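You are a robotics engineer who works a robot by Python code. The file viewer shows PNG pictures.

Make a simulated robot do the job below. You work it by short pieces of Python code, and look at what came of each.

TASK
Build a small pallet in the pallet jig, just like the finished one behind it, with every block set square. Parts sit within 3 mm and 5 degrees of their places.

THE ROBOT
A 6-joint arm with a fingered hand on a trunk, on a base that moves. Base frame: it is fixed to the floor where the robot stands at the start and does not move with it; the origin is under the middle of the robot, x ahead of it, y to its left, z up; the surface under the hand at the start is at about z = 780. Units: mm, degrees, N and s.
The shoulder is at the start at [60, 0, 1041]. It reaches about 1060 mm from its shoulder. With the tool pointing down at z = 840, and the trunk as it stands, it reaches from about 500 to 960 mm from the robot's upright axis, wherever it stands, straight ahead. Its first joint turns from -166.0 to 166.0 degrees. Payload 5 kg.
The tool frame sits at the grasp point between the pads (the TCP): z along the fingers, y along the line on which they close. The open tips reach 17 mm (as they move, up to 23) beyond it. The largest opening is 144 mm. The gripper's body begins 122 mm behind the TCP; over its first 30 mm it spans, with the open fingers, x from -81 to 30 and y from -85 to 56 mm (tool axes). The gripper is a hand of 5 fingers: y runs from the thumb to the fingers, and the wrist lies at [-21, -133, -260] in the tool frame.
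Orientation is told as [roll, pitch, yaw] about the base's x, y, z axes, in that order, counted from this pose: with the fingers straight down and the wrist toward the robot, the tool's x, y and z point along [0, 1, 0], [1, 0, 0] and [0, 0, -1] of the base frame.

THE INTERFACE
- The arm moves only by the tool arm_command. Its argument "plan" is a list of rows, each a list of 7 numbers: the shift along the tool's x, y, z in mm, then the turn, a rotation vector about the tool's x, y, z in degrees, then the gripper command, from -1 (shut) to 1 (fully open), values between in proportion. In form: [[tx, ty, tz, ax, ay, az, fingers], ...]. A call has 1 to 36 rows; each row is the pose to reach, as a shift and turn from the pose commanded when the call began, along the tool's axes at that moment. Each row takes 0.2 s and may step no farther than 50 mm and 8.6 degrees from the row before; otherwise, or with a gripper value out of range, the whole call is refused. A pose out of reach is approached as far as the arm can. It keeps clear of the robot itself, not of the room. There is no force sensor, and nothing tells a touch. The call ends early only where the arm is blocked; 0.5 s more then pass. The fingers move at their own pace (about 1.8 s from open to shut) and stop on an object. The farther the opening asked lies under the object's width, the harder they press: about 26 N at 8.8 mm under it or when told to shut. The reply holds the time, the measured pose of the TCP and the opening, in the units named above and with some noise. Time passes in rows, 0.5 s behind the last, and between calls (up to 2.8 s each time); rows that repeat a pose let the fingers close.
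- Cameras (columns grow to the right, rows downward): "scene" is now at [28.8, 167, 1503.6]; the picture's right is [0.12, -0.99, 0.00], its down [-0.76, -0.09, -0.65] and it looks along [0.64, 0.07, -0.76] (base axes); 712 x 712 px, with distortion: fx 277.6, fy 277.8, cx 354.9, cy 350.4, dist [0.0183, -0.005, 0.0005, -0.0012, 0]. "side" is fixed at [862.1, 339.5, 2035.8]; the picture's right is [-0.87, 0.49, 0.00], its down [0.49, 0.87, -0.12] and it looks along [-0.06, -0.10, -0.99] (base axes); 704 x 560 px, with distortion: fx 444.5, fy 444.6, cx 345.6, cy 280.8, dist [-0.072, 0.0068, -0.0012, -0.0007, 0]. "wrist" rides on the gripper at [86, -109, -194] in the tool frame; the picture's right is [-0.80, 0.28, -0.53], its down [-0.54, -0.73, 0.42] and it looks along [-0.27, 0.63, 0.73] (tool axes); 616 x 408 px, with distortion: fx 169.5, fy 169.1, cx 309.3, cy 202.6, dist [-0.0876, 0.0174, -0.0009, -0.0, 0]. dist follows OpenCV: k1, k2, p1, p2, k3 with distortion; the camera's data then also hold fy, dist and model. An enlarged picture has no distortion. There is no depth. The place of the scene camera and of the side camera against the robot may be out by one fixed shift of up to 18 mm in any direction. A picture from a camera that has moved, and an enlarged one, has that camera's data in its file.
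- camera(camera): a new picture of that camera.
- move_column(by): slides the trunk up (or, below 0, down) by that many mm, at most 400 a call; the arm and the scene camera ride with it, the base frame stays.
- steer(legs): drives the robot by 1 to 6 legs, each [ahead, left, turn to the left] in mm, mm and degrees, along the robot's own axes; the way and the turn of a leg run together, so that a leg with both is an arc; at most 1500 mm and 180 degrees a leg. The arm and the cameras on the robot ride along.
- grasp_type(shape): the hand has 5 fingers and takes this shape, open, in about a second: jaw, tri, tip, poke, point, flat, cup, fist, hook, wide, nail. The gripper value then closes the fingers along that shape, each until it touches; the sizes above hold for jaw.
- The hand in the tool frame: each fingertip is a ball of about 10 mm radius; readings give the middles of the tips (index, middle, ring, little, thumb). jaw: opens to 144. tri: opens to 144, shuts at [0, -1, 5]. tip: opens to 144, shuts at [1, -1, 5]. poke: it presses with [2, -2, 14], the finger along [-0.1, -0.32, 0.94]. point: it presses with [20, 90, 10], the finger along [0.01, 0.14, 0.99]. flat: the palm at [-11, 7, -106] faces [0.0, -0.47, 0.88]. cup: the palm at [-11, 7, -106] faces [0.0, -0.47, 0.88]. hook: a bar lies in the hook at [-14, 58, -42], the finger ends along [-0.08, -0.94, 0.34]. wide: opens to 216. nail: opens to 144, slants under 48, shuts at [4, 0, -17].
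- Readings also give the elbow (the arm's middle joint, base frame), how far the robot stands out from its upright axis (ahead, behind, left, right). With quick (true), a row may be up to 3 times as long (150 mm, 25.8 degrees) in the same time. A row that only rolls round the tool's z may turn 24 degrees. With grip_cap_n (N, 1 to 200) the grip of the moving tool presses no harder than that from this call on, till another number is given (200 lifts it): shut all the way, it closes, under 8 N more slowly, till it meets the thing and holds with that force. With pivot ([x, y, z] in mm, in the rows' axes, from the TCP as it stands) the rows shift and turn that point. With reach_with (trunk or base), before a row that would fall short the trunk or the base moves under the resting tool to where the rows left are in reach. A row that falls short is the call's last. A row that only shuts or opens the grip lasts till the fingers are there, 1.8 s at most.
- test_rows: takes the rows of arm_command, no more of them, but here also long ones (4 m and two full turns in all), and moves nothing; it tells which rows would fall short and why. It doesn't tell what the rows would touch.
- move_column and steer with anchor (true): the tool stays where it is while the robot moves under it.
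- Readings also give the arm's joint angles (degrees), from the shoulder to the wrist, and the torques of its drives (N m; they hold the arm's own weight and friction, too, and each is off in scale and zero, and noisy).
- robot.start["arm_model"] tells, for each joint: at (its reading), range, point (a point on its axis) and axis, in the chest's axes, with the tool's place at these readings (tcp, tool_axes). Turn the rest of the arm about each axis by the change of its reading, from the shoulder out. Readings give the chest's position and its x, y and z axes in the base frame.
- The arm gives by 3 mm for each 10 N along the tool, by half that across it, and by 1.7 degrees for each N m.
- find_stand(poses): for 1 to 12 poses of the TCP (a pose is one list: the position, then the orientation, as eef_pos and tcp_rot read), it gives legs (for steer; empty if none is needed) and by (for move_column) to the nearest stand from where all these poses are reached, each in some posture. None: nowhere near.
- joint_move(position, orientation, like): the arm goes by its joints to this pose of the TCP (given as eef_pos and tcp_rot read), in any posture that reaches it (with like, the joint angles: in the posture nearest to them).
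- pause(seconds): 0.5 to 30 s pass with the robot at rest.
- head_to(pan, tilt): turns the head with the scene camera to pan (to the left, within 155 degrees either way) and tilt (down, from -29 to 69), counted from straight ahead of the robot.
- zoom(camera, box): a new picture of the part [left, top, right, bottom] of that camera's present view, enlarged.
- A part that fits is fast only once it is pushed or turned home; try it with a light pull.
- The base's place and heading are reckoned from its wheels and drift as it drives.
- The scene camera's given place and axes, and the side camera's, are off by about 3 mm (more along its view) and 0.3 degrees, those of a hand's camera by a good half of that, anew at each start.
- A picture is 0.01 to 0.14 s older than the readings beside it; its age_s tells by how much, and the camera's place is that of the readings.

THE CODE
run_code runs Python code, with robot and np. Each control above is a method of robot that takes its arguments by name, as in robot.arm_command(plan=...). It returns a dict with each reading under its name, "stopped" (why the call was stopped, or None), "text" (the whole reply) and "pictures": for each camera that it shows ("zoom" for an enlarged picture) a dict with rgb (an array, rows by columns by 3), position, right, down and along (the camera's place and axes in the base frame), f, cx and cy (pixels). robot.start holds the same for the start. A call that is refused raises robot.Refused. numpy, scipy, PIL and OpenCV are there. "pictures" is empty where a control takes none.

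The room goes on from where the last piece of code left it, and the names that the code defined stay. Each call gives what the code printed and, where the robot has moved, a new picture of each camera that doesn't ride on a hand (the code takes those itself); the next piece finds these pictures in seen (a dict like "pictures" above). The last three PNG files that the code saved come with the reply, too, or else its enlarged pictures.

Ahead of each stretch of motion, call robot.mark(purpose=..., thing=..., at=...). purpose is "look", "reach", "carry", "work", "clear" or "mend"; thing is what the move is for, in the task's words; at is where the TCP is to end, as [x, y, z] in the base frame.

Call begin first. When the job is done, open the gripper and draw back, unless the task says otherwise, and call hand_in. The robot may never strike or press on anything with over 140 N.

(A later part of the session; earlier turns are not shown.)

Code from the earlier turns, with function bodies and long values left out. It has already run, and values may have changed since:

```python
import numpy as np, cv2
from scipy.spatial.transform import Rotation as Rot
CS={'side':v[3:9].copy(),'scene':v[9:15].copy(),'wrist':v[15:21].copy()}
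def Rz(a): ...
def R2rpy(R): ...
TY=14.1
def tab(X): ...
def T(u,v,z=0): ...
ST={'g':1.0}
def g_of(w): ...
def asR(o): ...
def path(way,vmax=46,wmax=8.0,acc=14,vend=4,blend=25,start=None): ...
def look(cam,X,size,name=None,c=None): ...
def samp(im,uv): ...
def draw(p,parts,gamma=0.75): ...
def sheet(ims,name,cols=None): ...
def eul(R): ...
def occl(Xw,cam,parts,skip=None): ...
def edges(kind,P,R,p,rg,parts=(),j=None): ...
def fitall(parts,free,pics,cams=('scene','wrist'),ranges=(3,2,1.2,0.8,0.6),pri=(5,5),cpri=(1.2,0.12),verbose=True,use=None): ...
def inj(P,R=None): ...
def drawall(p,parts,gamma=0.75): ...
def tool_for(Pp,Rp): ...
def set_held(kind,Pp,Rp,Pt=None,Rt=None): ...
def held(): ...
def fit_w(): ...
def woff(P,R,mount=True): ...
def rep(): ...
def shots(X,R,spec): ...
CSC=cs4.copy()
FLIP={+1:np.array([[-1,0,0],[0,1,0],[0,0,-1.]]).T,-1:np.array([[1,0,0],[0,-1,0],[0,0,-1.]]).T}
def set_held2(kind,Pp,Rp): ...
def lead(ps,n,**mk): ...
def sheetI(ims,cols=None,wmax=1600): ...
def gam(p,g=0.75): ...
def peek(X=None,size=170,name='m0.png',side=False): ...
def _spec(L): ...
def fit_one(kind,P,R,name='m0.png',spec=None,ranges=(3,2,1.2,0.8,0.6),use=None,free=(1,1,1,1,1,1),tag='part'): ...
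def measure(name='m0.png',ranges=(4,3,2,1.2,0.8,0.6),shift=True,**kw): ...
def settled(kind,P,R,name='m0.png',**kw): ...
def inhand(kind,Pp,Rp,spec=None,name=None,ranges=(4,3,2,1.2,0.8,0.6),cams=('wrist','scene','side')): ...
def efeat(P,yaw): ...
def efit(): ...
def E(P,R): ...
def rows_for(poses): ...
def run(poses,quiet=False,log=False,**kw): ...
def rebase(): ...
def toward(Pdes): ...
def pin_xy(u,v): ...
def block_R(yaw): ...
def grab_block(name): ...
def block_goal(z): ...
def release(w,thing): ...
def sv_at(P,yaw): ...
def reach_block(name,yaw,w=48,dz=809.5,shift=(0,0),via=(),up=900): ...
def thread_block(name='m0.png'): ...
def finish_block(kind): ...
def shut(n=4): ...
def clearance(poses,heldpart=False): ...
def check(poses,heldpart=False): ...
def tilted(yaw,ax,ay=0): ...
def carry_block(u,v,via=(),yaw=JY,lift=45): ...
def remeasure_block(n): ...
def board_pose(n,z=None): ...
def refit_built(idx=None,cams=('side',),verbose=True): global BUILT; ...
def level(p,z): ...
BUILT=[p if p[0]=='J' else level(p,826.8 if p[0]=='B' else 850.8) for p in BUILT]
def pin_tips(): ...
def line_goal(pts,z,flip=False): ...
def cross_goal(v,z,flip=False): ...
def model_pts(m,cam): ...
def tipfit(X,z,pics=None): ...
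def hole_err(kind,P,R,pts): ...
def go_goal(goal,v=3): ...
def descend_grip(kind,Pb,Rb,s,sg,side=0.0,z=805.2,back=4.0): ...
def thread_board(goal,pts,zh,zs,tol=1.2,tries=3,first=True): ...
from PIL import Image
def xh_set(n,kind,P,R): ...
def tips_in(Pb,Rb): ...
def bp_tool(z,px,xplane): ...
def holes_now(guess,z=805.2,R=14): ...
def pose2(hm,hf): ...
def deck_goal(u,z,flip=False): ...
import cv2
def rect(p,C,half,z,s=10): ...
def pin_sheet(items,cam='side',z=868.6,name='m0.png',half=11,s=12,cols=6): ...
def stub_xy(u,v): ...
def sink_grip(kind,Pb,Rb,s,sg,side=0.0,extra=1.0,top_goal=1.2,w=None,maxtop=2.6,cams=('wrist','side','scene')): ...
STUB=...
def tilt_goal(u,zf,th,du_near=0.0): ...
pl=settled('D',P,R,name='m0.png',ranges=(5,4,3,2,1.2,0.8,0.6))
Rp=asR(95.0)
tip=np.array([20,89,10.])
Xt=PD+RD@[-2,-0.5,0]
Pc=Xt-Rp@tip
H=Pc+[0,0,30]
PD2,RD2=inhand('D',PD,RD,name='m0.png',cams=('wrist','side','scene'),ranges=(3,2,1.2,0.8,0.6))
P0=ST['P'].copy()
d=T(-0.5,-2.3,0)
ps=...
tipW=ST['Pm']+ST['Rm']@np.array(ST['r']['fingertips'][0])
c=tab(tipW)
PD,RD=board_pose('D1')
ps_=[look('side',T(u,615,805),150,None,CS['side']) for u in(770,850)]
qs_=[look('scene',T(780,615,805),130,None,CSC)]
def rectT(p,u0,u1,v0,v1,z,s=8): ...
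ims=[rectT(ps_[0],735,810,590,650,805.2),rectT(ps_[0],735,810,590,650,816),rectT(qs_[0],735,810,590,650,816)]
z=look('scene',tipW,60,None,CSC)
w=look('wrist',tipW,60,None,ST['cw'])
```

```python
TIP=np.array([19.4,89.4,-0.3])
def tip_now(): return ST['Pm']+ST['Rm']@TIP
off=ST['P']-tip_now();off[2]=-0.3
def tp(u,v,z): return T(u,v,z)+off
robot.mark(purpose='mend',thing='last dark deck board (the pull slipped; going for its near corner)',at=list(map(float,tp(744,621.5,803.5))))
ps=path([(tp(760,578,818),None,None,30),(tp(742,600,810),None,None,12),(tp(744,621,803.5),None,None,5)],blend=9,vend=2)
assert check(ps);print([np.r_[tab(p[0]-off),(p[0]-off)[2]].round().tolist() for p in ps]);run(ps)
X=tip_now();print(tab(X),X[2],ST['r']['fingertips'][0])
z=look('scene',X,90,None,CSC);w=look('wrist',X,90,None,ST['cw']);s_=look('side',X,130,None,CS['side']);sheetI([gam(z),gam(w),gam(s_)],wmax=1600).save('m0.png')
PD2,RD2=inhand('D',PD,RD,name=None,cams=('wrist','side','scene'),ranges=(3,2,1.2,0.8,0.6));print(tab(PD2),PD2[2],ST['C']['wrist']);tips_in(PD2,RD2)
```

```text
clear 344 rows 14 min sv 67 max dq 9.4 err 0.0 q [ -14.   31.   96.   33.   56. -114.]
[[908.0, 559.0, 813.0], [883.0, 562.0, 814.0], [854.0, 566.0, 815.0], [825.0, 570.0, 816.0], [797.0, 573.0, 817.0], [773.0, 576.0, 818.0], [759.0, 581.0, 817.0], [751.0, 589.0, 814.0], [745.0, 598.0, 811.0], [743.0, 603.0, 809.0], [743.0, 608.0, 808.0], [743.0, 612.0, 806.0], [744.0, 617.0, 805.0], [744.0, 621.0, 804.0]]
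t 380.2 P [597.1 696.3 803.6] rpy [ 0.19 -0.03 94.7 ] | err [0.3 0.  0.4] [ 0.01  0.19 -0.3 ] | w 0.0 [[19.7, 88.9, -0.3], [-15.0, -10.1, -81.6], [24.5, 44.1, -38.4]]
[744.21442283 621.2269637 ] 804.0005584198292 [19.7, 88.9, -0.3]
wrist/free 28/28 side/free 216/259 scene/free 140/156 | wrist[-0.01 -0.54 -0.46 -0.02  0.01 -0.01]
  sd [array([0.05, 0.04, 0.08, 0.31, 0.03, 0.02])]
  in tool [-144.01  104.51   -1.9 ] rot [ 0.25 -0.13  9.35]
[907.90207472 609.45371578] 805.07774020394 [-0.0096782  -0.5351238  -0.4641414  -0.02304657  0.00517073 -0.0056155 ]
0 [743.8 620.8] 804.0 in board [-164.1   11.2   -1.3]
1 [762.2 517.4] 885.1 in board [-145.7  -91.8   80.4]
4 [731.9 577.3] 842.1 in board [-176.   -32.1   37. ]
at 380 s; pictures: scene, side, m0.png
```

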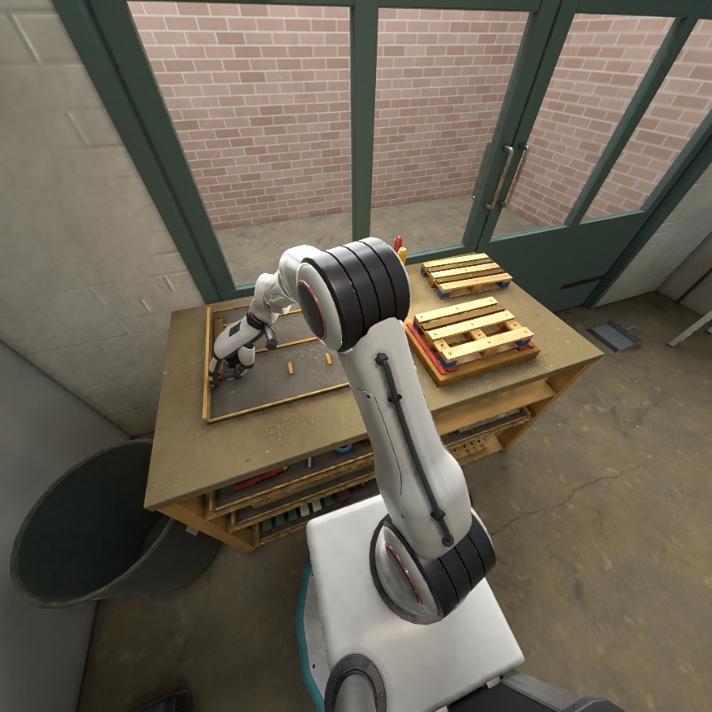

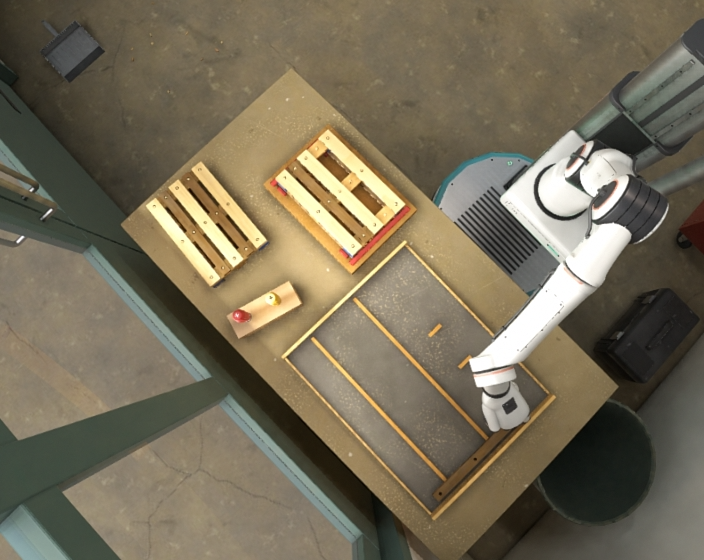

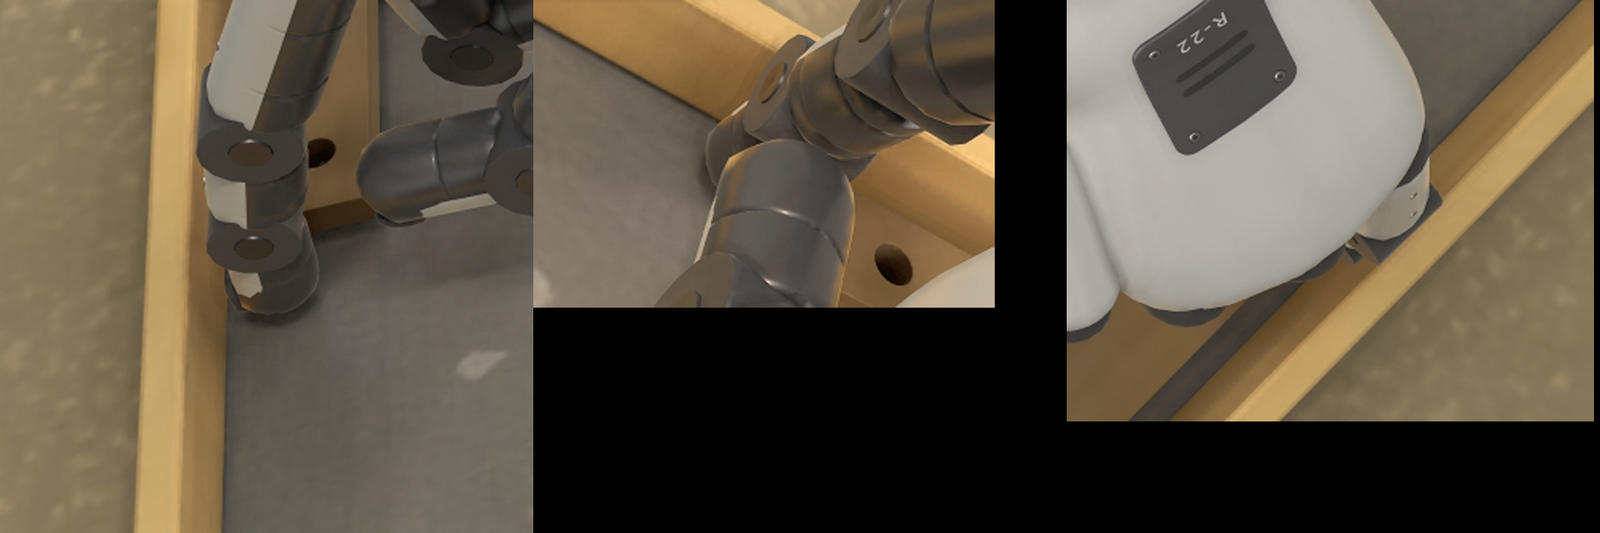

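```python
off=ST['P']-tip_now();off[2]=-0.5
ps=path([(tp(747,624,803.5),None,None,3),(tp(750,624,803.5),None,None,2),(tp(757.5,616,803.5),None,None,3)],blend=0.6,vend=2)
assert check(ps);run(ps)
X=tip_now();print(tab(X),X[2])
hs=holes_now([(916,607),(1048,611)])
PD,RD=pose2(*hs);print(eul(RD)[2]-TY,'near-left corner',tab(PD+RD@[-149.6,12.4,0]),'far-left',tab(PD+RD@[149.6,12.4,0]));tips_in(PD,RD)
z=look('scene',X,130,None,CSC);w=look('wrist',X,130,None,ST['cw']);sheetI([gam(z),gam(w)],wmax=1200).save('m0.png')
```

```text
clear 441 rows 7 min sv 100 max dq 0.5 err 0.0 q [ -13.   32.   94.   32.   57. -114.]
t 381.8 P [610.7 694.8 802.3] rpy [ 0.19 -0.05 94.72] | err [-0.4  0.3 -0.7] [ 0.04  0.2  -0.28] | w 0.0 [[19.7, 88.9, -0.3], [-15.0, -10.1, -81.6], [24.5, 44.1, -38.4]]
[756.95141476 616.43743922] 802.7942006995178
  hole [915.3 608.2] rms 0.03
  hole [1047.2  610.6] rms 0.03
1.0225160102111879 near-left corner [765.50708047 617.92820328] far-left [1064.65943572  623.26752414]
0 [756.6 616. ] 802.8 in board [-158.6   10.6   -2.4]
1 [774.9 512.5] 883.9 in board [-142.1  -93.1   78.7]
4 [744.7 572.5] 840.9 in board [-171.3  -32.6   35.7]
at 382 s; pictures: scene, side, m0.png
```

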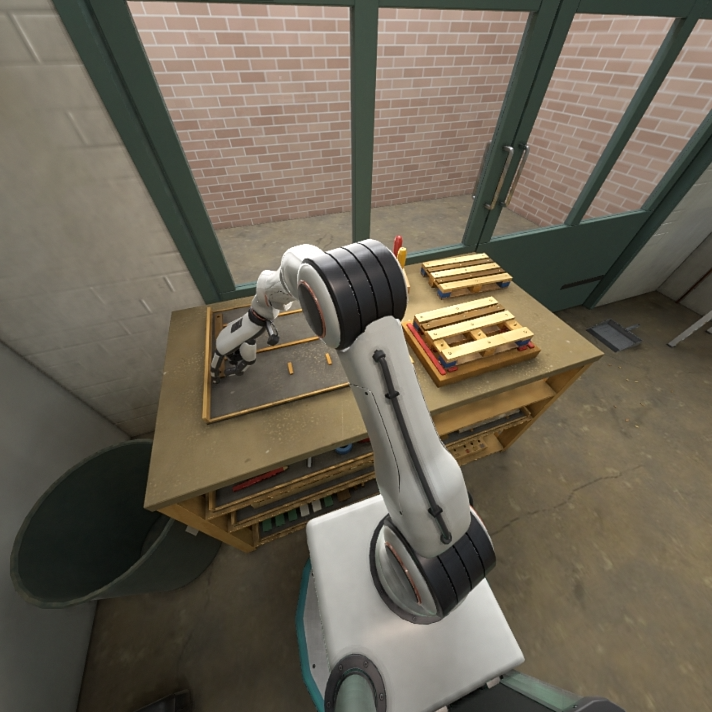

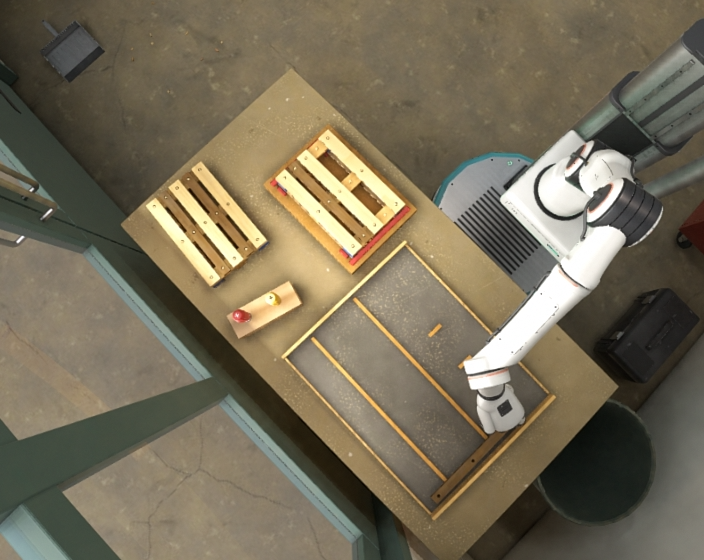

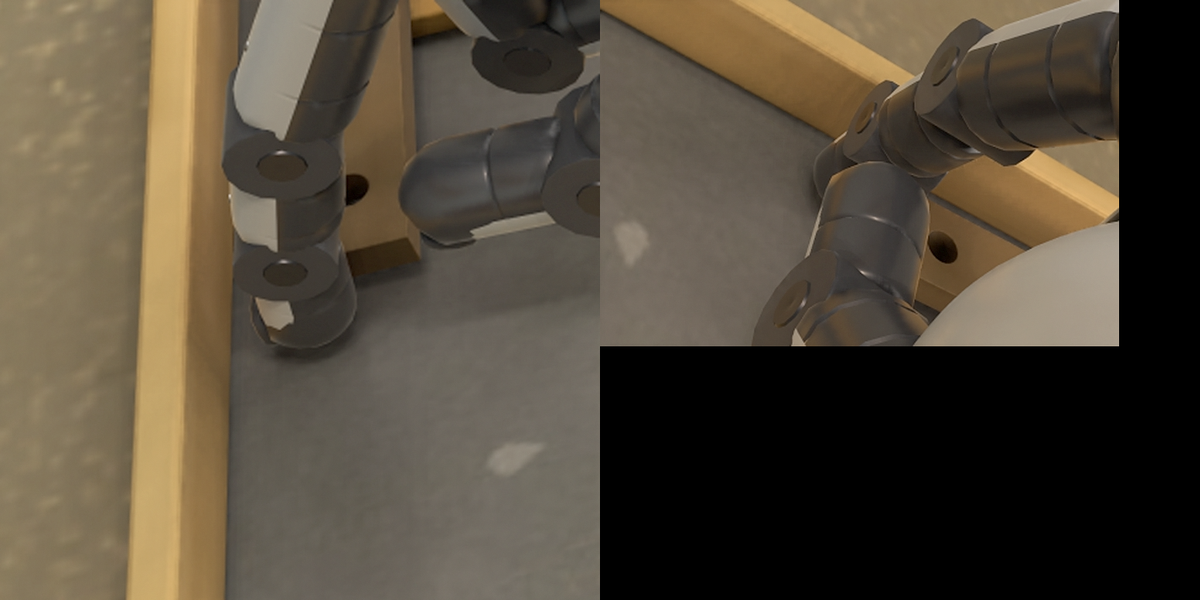

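```python
off=ST['P']-tip_now();off[2]=-0.5
robot.mark(purpose='work',thing='last dark deck board (swung off the tray wall)',at=list(map(float,tp(790,584.5,803.5))))
ps=path([(tp(754.5,624,804.5),None,None,3.5),(tp(770,624,804.5),None,None,3),(tp(781,622,804),None,None,4),(tp(790,584.5,803.5),None,None,6.5)],blend=1.0,vend=3)
assert check(ps);run(ps)
X=tip_now();print(tab(X),X[2])
hs=holes_now([(920,590),(1049,619)])
PD,RD=pose2(*hs);print(eul(RD)[2]-TY,'near-left corner',tab(PD+RD@[-149.6,12.4,0]),'far-left',tab(PD+RD@[149.6,12.4,0]));tips_in(PD,RD)
peek(T(860,590,805),300,'m0.png',side=True)
```

```text
clear 403 rows 17 min sv 99 max dq 0.8 err 0.0 q [ -10.   36.   88.   29.   62. -116.]
t 385.6 P [651.7 671.9 802.3] rpy [ 0.17 -0.14 94.67] | err [ 0.9  0.3 -0.7] [ 0.12  0.18 -0.33] | w 0.0 [[19.7, 88.9, -0.3], [-15.0, -10.1, -81.6], [24.5, 44.1, -38.4]]
[791.25613915 584.2238617 ] 802.8515795392349
  hole [920.9 589.5] rms 0.03
  hole [1049.5  618.8] rms 0.03
12.840779693807887 near-left corner [772.30336962 568.32242914] far-left [1064.02080321  634.81738339]
0 [790.9 583.8] 802.9 in board [-128.1   23.3   -2.3]
1 [809.1 480.2] 883.8 in board [-133.3  -81.7   78.6]
4 [778.9 540.3] 840.9 in board [-149.4  -16.4   35.7]
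at 386 s; pictures: scene, side, m0.png
```

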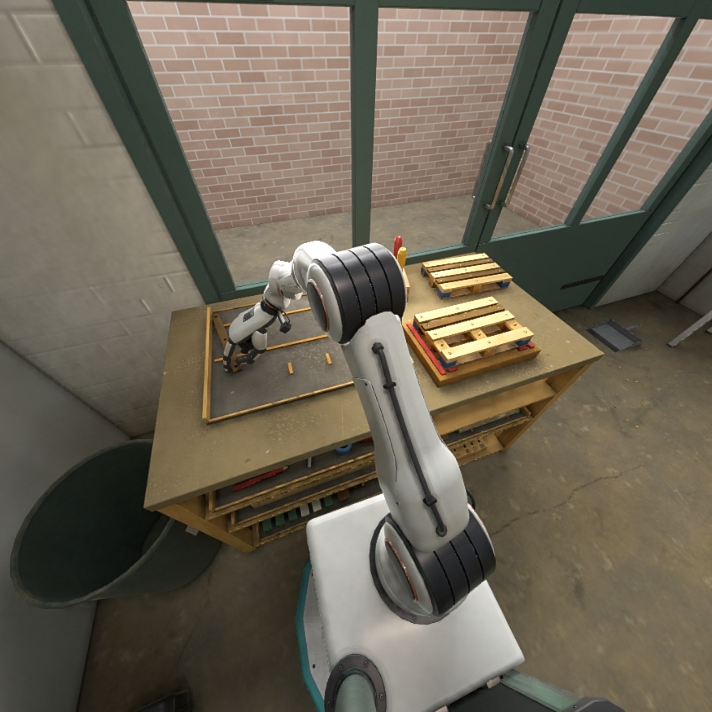

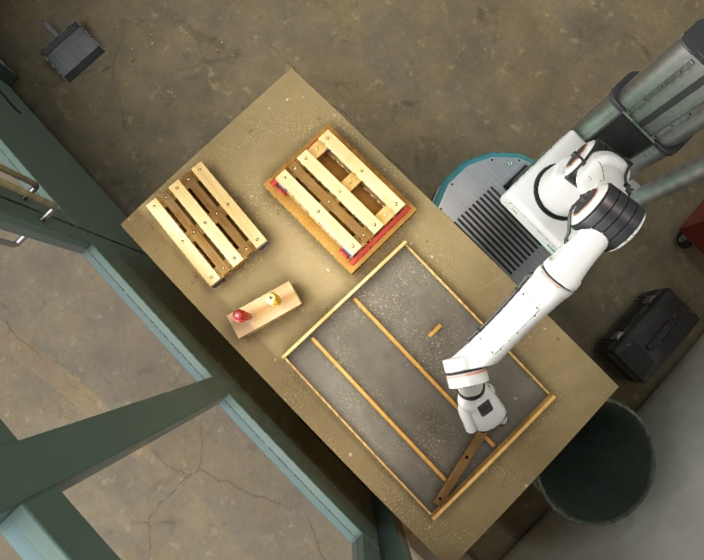

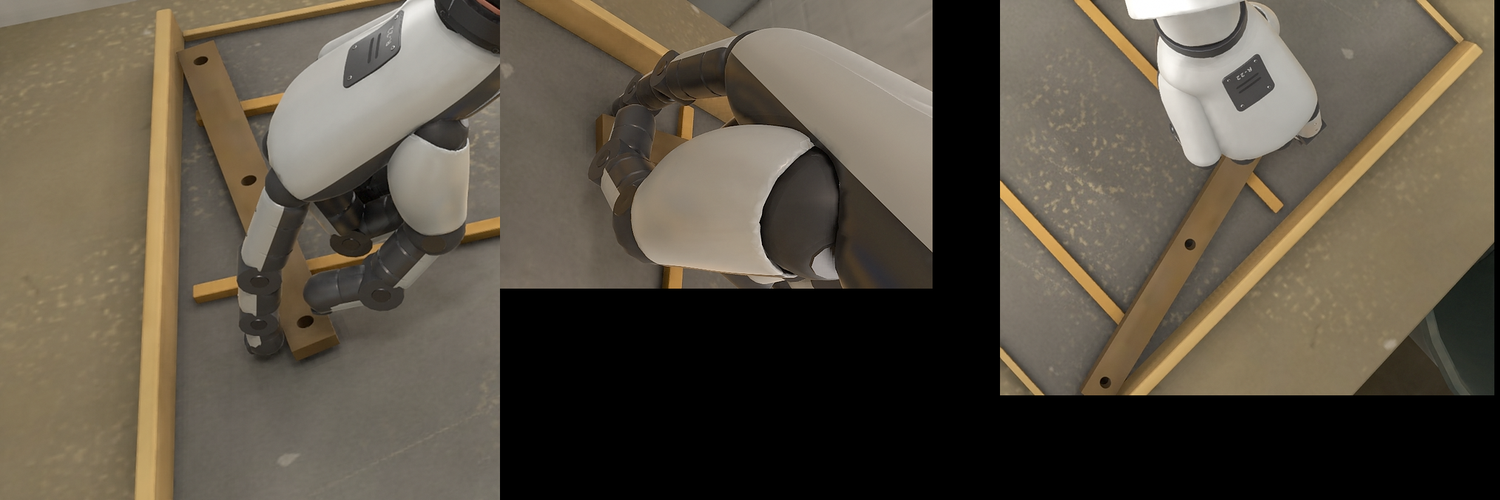

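```python
xh_set('D1','D',PD,RD)
for s in(-39,):
    G=PD+RD@[s,0,0];G[2]=806
    for dy in(0,-4):
        for lean in(0,3,4,5,-4):
            Rg=Rz(dy)@RD@FLIP[1]@Rot.from_euler('y',lean,degrees=True).as_matrix()
            print(s,dy,lean,tab(G).round(),R2rpy(Rg).round(1),sv_at(G,Rg),sv_at(G+[0,0,40],Rg)[0],'index dz %.2f'%(Rg@[12.3,0,0])[2])
```

```text
-39 0 0 [883. 581.] [  0.    0.  116.9] (24, array([ -15.,   71.,   25.,    6.,  101., -123.])) 8 index dz 0.00
-39 0 3 [883. 581.] [  3.    0.  116.9] (-8, array([ -15.,   71.,   25.,    5.,  103., -122.])) -12 index dz 0.64
-39 0 4 [883. 581.] [  4.    0.  116.9] (-12, array([ -15.,   72.,   25.,    5.,  104., -122.])) -16 index dz 0.86
-39 0 5 [883. 581.] [  5.    0.  116.9] (-16, array([ -15.,   72.,   25.,    4.,  105., -122.])) -19 index dz 1.07
-39 0 -4 [883. 581.] [ -4.    0.  116.9] (49, array([ -15.,   63.,   40.,   12.,   89., -125.])) 44 index dz -0.86
-39 -4 0 [883. 581.] [  0.    0.  112.9] (40, array([ -15.,   66.,   34.,   10.,   93., -119.])) 33 index dz 0.00
-39 -4 3 [883. 581.] [  3.    0.  112.9] (12, array([ -15.,   75.,   18.,    5.,  104., -118.])) -3 index dz 0.64
-39 -4 4 [883. 581.] [  4.    0.  112.9] (-4, array([ -15.,   78.,   13.,    3.,  108., -118.])) -8 index dz 0.86
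-39 -4 5 [883. 581.] [  5.    0.  112.9] (-8, array([ -15.,   84.,    2.,   -0.,  114., -117.])) -12 index dz 1.07
-39 -4 -4 [883. 581.] [ -4.    0.  112.9] (57, array([ -15.,   60.,   45.,   15.,   84., -121.])) 53 index dz -0.86
at 386 s; pictures: none, as the robot has not moved
```

```python
off=ST['P']-tip_now();off[2]=-0.5
ps=path([(tp(792,580.5,803.5),None,None,3),(tp(792,582.5,812),None,None,6),(tp(800,585,835),None,None,12)],blend=1,vend=4)
run(ps)
hs=holes_now([(921,587.5),(1049,619)])
PD,RD=pose2(*hs);print(eul(RD)[2]-TY,'far-left',tab(PD+RD@[149.6,12.4,0]))
LEAN=Rot.from_euler('y',-3.5,degrees=True).as_matrix()
Rg=RD@FLIP[1]@LEAN;H=PD+RD@[-39,-1,0];H[2]=828
robot.mark(purpose='reach',thing='last dark deck board',at=list(map(float,H+[0,0,-21])))
ST['r']=robot.grasp_type(shape='tri');ST['g']=1.0
ST['g']=g_of(33)
ps=path([(H+T(-25,-25,22),Rz(-5)@Rg,None,16),(H+[0,0,14],Rg,None,10),(H,Rg,None,6)],blend=10,vend=3,wmax=5)
assert check(ps);print([np.r_[tab(p[0]),p[0][2]].round().tolist() for p in ps]);run(ps,log=True)
PD2,RD2=inhand('D',PD,RD,name='m0.png',cams=('wrist','side','scene'),ranges=(3,2,1.2,0.8,0.6));print(tab(PD2),PD2[2],eul(RD2),ST['C']['wrist']);tips_in(PD2,RD2)
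```

```text
t 387.1 P [658.6 675.  835.1] rpy [ 0.14 -0.07 94.67] | err [-0.6  0.6  0.6] [ 0.05  0.15 -0.33] | w 0.0 [[19.7, 88.9, -0.3], [-15.0, -10.1, -81.6], [24.5, 44.1, -38.4]]
  hole [921.2 588. ] rms 0.03
  hole [1049.4  618.6] rms 0.03
13.419261235193586 far-left [1063.80913936  634.8124239 ]
clear 409 rows 18 min sv 43 max dq 4.8 err 0.0 q [ -15.   63.   37.   10.   94. -125.]
[[808.0, 498.0, 836.0], [813.0, 503.0, 837.0], [818.0, 509.0, 839.0], [823.0, 515.0, 840.0], [828.0, 520.0, 841.0], [833.0, 526.0, 843.0], [838.0, 531.0, 844.0], [844.0, 537.0, 846.0], [849.0, 542.0, 847.0], [854.0, 548.0, 849.0], [859.0, 553.0, 849.0], [864.0, 558.0, 848.0], [869.0, 563.0, 847.0], [874.0, 569.0, 845.0], [879.0, 574.0, 843.0], [883.0, 578.0, 839.0], [883.0, 578.0, 833.0], [883.0, 578.0, 828.0]]
t 392.1 P [715.6 775.9 826. ] rpy [ -3.17   0.13 116.97] | err [-0.4  0.1 -2. ] [-0.27  0.23 -0.55] | w 33.3 [[11.6, 26.9, 6.1], [-12.5, 27.1, 6.1], [0.2, -28.2, 3.4]]
wrist/free 162/169 side/free 67/90 scene/free 290/317 | wrist[ 0.42  0.22  0.72  0.02 -0.02 -0.  ]
  sd [array([0.09, 0.03, 0.1 , 0.26, 0.04, 0.02])]
  in tool [-38.01   1.07  23.1 ] rot [0.36 3.24 0.58]
[921.12316444 587.93933626] 805.0486429442575 [ 0.19086518  0.0711398  27.55579484] [ 0.42475553  0.21759185  0.71955537  0.02124012 -0.01964854 -0.00437537]
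0 [866.2 601.9] 819.2 in board [-50.2  26.4  14. ]
1 [889.6 607.5] 820.6 in board [-26.2  26.4  15.4]
4 [889.4 550.7] 822.7 in board [-39.6 -28.8  17.7]
at 392 s; pictures: scene, side, m0.png
```

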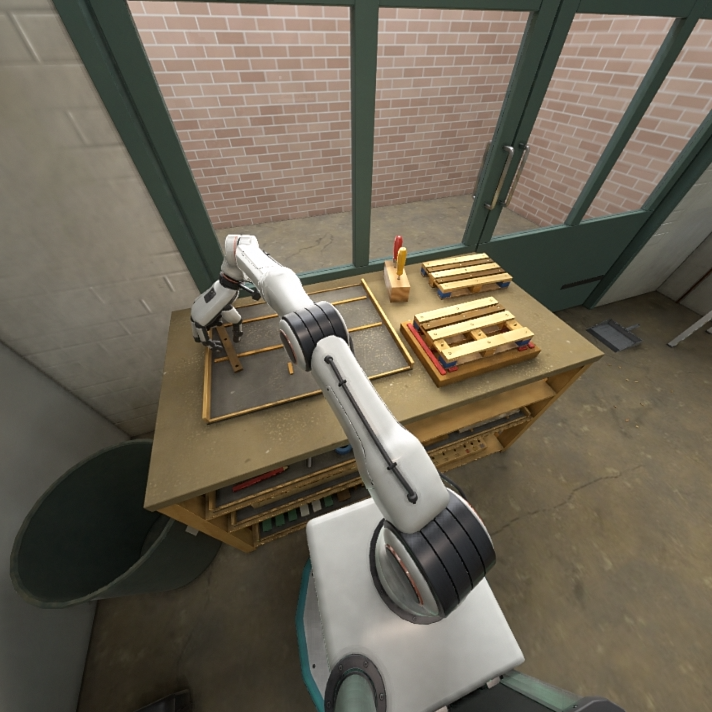

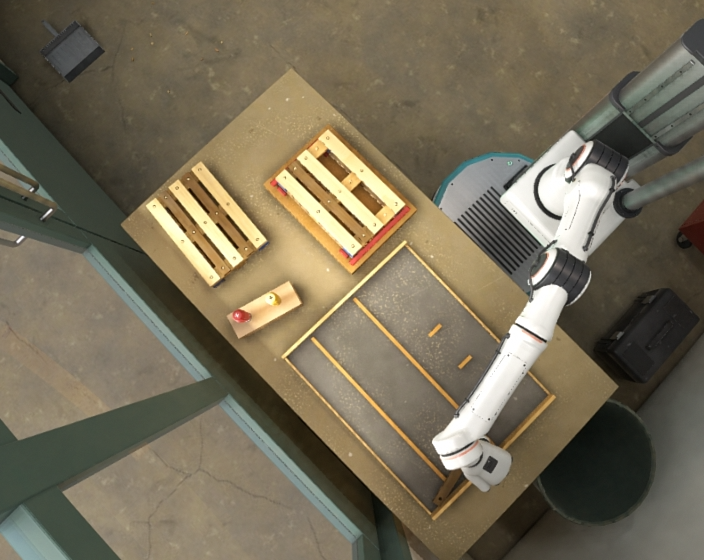

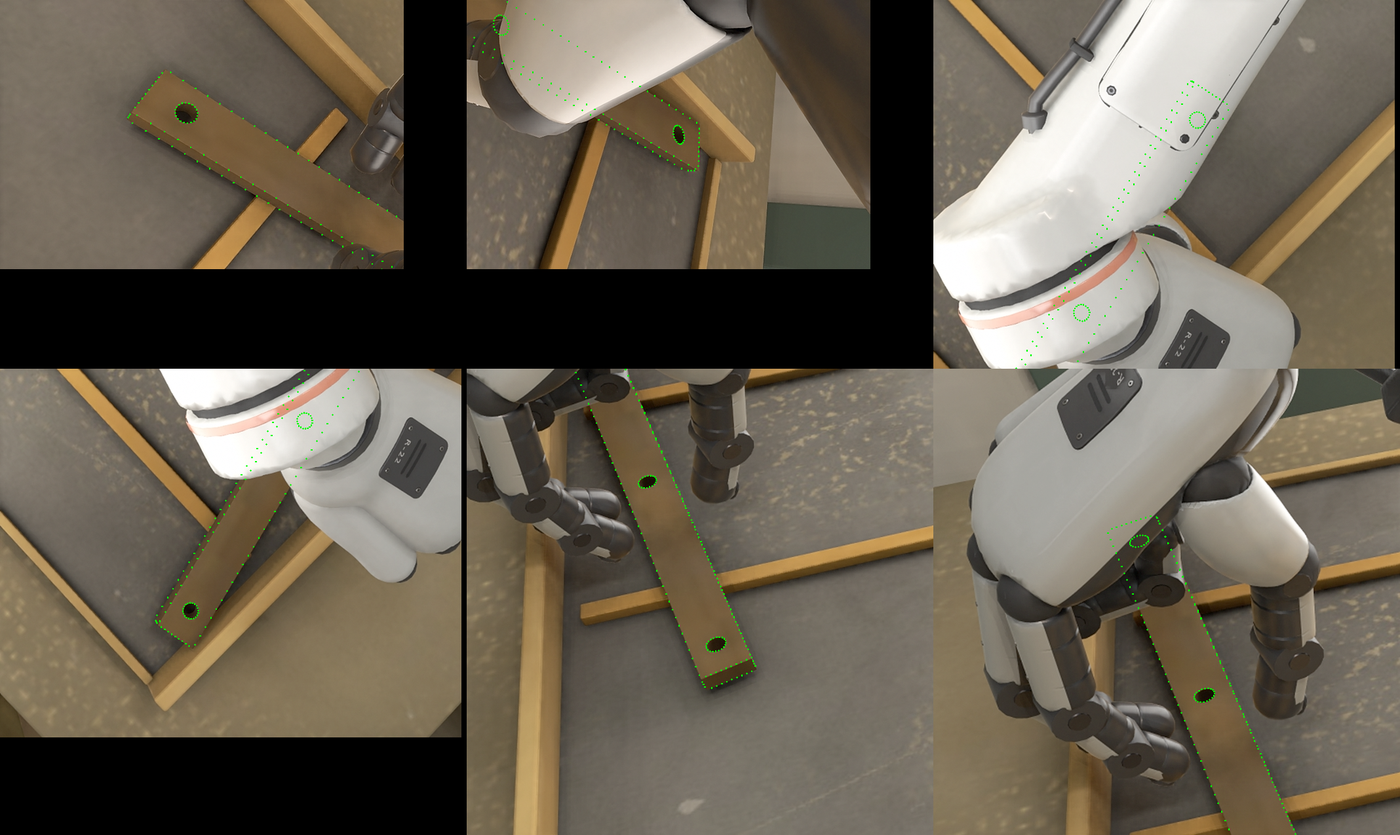

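```python
Rg=Rz(eul(RD2)[2])@FLIP[1]@LEAN;Pg=PD2+RD2@[-39,-1.8,0]
top=ST['Pm'][2]-PD2[2];Pg=Pg-(ST['Pm']-ST['P'])*[0.6,0.6,0];Pg[2]=ST['P'][2]-(top-1.6)-0.4
ps=path([(Pg+[0,0,11],Rg,None,6),(Pg+[0,0,3.5],None,None,4),(Pg,None,None,3)],blend=1,vend=2);assert check(ps);run(ps);print(ST['r']['joint torques'])
PD3,RD3=inhand('D',PD2,RD2,name='m0.png',cams=('wrist','side','scene'),ranges=(3,2,1.2,0.8,0.6));tips_in(PD3,RD3)
top=ST['Pm'][2]-PD3[2];print('top at %.1f'%top)
if top<2.7:
    shut()
    PD3,RD3=inhand('D',PD3,RD3,name='m0.png',cams=('wrist','side','scene'),ranges=(4,3,2,1.2,0.8,0.6));tips_in(PD3,RD3)
    set_held2('D',PD3,RD3);print('gripped',tab(PD3+RD3@[149.6,12.4,0]))
```

```text
clear 453 rows 5 min sv 45 max dq 0.9 err 0.0 q [ -15.   64.   39.   11.   91. -126.]
t 393.6 P [717.2 774.4 808.2] rpy [ -3.31  -0.04 117.44] | err [ 0.6 -0.5  0.2] [-0.05  0.18 -0.12] | w 33.1 [[11.6, 26.9, 6.1], [-12.7, 26.1, 5.0], [0.2, -28.2, 3.4]]
[-1.02, -39.69, 0.97, -15.37, 2.47, 1.39, 0.13]
wrist/free 159/168 side/free 101/118 scene/free 251/276 | wrist[-0.45 -0.1   0.38 -0.    0.02 -0.02]
  sd [array([0.08, 0.03, 0.1 , 0.25, 0.04, 0.02])]
  in tool [-38.26   2.69   5.19] rot [0.27 3.23 0.1 ]
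0 [867.1 600. ] 801.4 in board [-49.7  24.3  -3.8]
1 [890.8 604.8] 803.9 in board [-25.5  23.4  -1.4]
4 [890.7 549. ] 804.8 in board [-38.5 -30.8  -0.2]
top at 3.0
at 394 s; pictures: scene, side, m0.png
```

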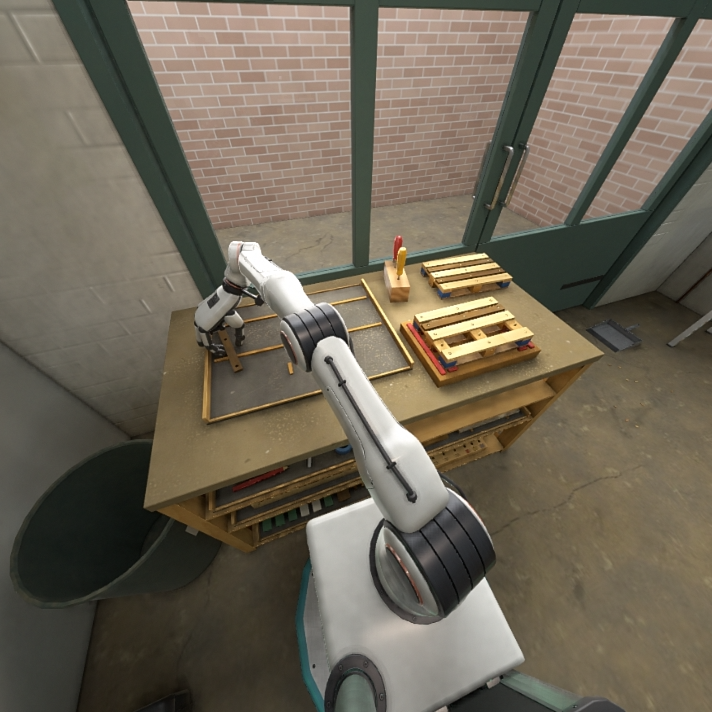

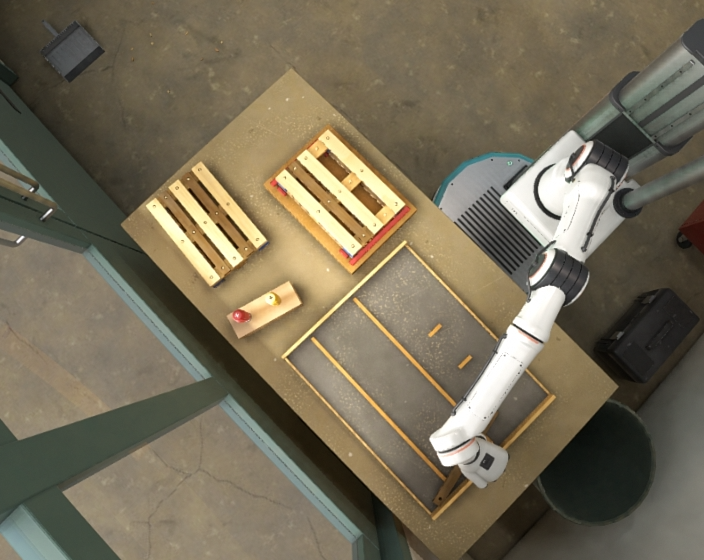

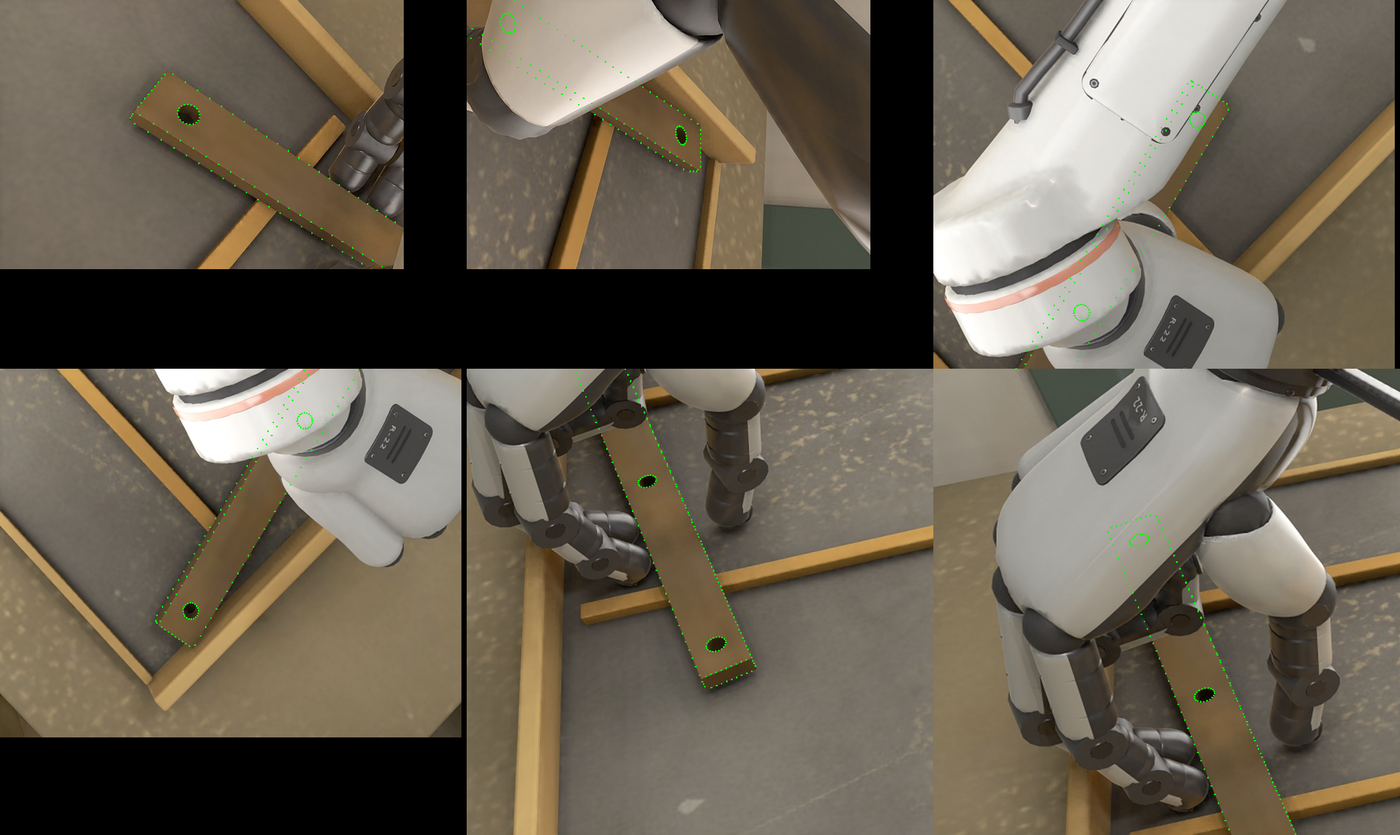

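```python
run([(ST['P']+[0,0,-1.9],ST['R'],ST['g'])])
top=ST['Pm'][2]-PD3[2];print('top at %.1f'%top)
if top<2.4:
    shut()
    PD3,RD3=inhand('D',PD3,RD3,name='m0.png',cams=('wrist','side','scene'),ranges=(5,4,3,2,1.2,0.8,0.6));tips_in(PD3,RD3)
    set_held2('D',PD3,RD3);print('gripped',tab(PD3+RD3@[149.6,12.4,0]))
```

```text
t 394.2 P [716.2 774.3 806.6] rpy [ -3.23  -0.31 117.39] | err [-0.4 -0.7  0.5] [ 0.15  0.39 -0.16] | w 32.7 [[11.6, 26.9, 6.1], [-12.7, 26.0, 5.5], [0.2, -28.2, 3.4]]
top at 1.3
t 395.5 P [715.5 775.4 807.6] rpy [ -3.23  -0.14 117.39] | err [-1.1  0.4  1.6] [-0.    0.31 -0.16] | w 19.3 [[11.1, 19.9, 6.1], [-12.0, 20.0, 5.8], [-0.1, -20.4, 3.8]]
wrist/free 154/164 side/free 100/109 scene/free 244/281 | wrist[ 0.09 -0.26 -0.73 -0.02  0.01  0.02]
  sd [array([0.08, 0.03, 0.1 , 0.26, 0.04, 0.02])]
  in tool [-38.87  -1.06   4.22] rot [-1.16  3.18  0.15]
0 [867.8 594.6] 801.0 in board [-49.7  21.2  -4.2]
1 [890.2 600. ] 802.6 in board [-26.7  21.2  -2.6]
4 [887.8 557.9] 803.8 in board [-38.8 -19.2  -2.1]
gripped [1063.66073734  632.47971381]
at 395 s; pictures: scene, side, m0.png
```

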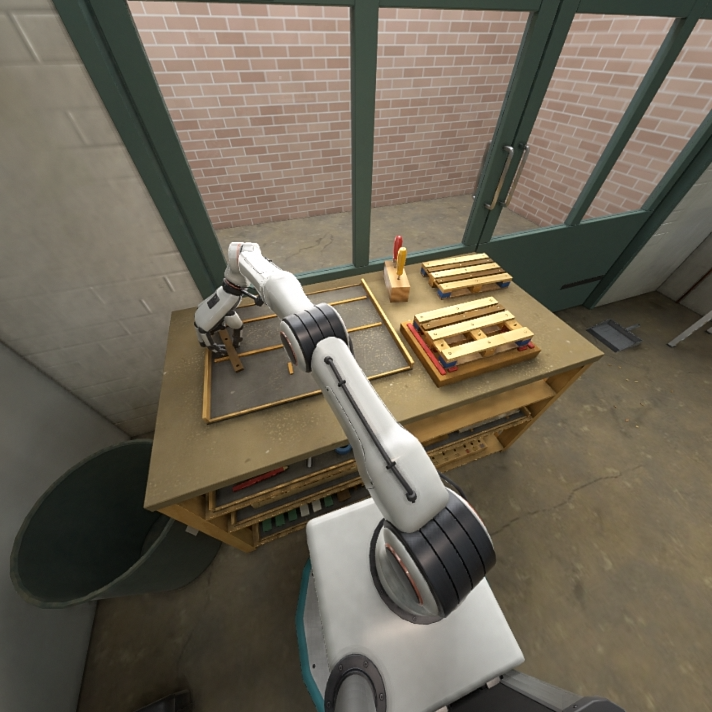

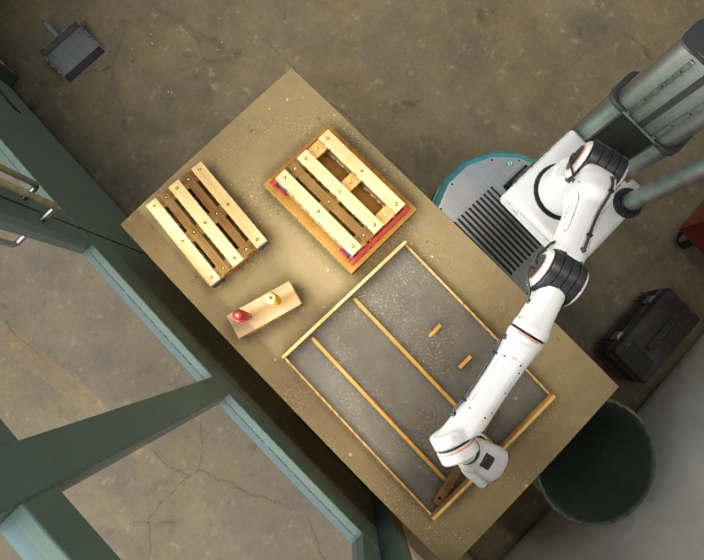

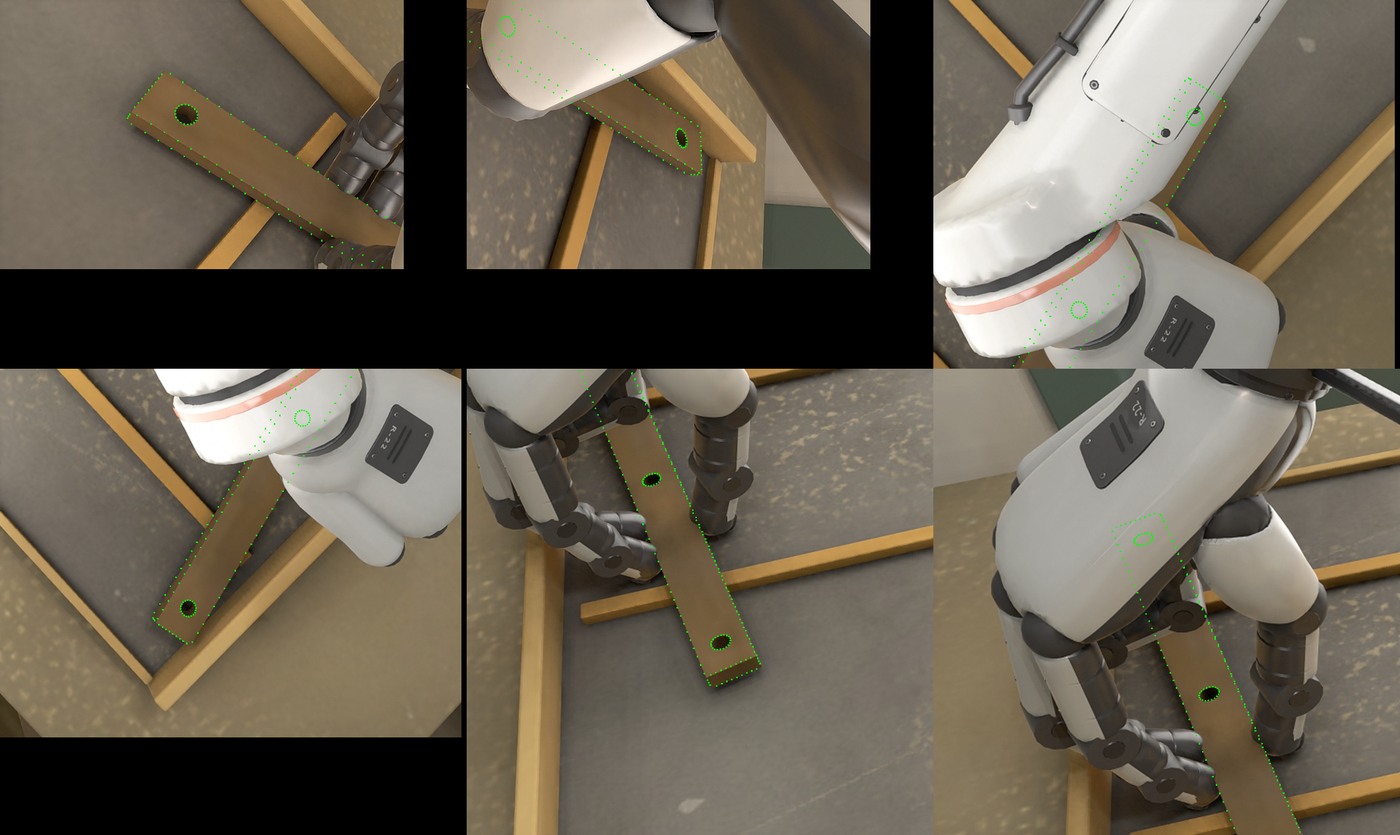

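```python
robot.mark(purpose='carry',thing='last dark deck board',at=list(map(float,tool_for(*tilt_goal(-41,861.9,4.4))[0])))
P0=ST['P'].copy()
ps=path([(P0+T(0,-2,7),Rz(-0.7)@ST['R'],None,3.5),(P0+T(-8,-12,32),Rz(-3)@ST['R'],None,10)],blend=1,vend=4);assert check(ps);run(ps)
Pb,Rb=measure(shift=False);print(eul(Rb));tips_in(Pb,Rb)
pin_sheet(STUB[-41][::-1],cols=3,name='m1.png')
```

```text
clear 449 rows 6 min sv 47 max dq 2.3 err 0.0 q [ -14.   57.   47.   12.   88. -124.]
t 397.2 P [711.6 761.4 838.6] rpy [ -3.44  -0.11 114.33] | err [-0.1  0.   0.6] [ 0.07  0.1  -0.22] | w 18.8 [[11.1, 19.9, 6.1], [-12.0, 20.0, 5.8], [0.1, -21.7, 3.8]]
scene/free 231/273 side/free 113/125 wrist/free 150/164 | scene[-0.22 -0.11 -0.01 -0.    0.    0.01] wrist[ 0.42 -0.12  0.   -0.02  0.02 -0.05]
  sd [array([0.11, 0.24, 0.6 , 0.29, 0.06, 0.03])]
   held in jig [253.09 734.45 837.13] [-0.55 -0.53  8.9 ]
[-0.54833302 -0.53134853 24.28207441]
0 [861.6 582.7] 831.9 in board [-50.5  21.3  -4.5]
1 [884.2 586.9] 833.6 in board [-27.4  21.4  -3.1]
4 [879.7 543.7] 834.8 in board [-39.6 -20.3  -2.2]
at 397 s; pictures: scene, side, m0.png, m1.png
```

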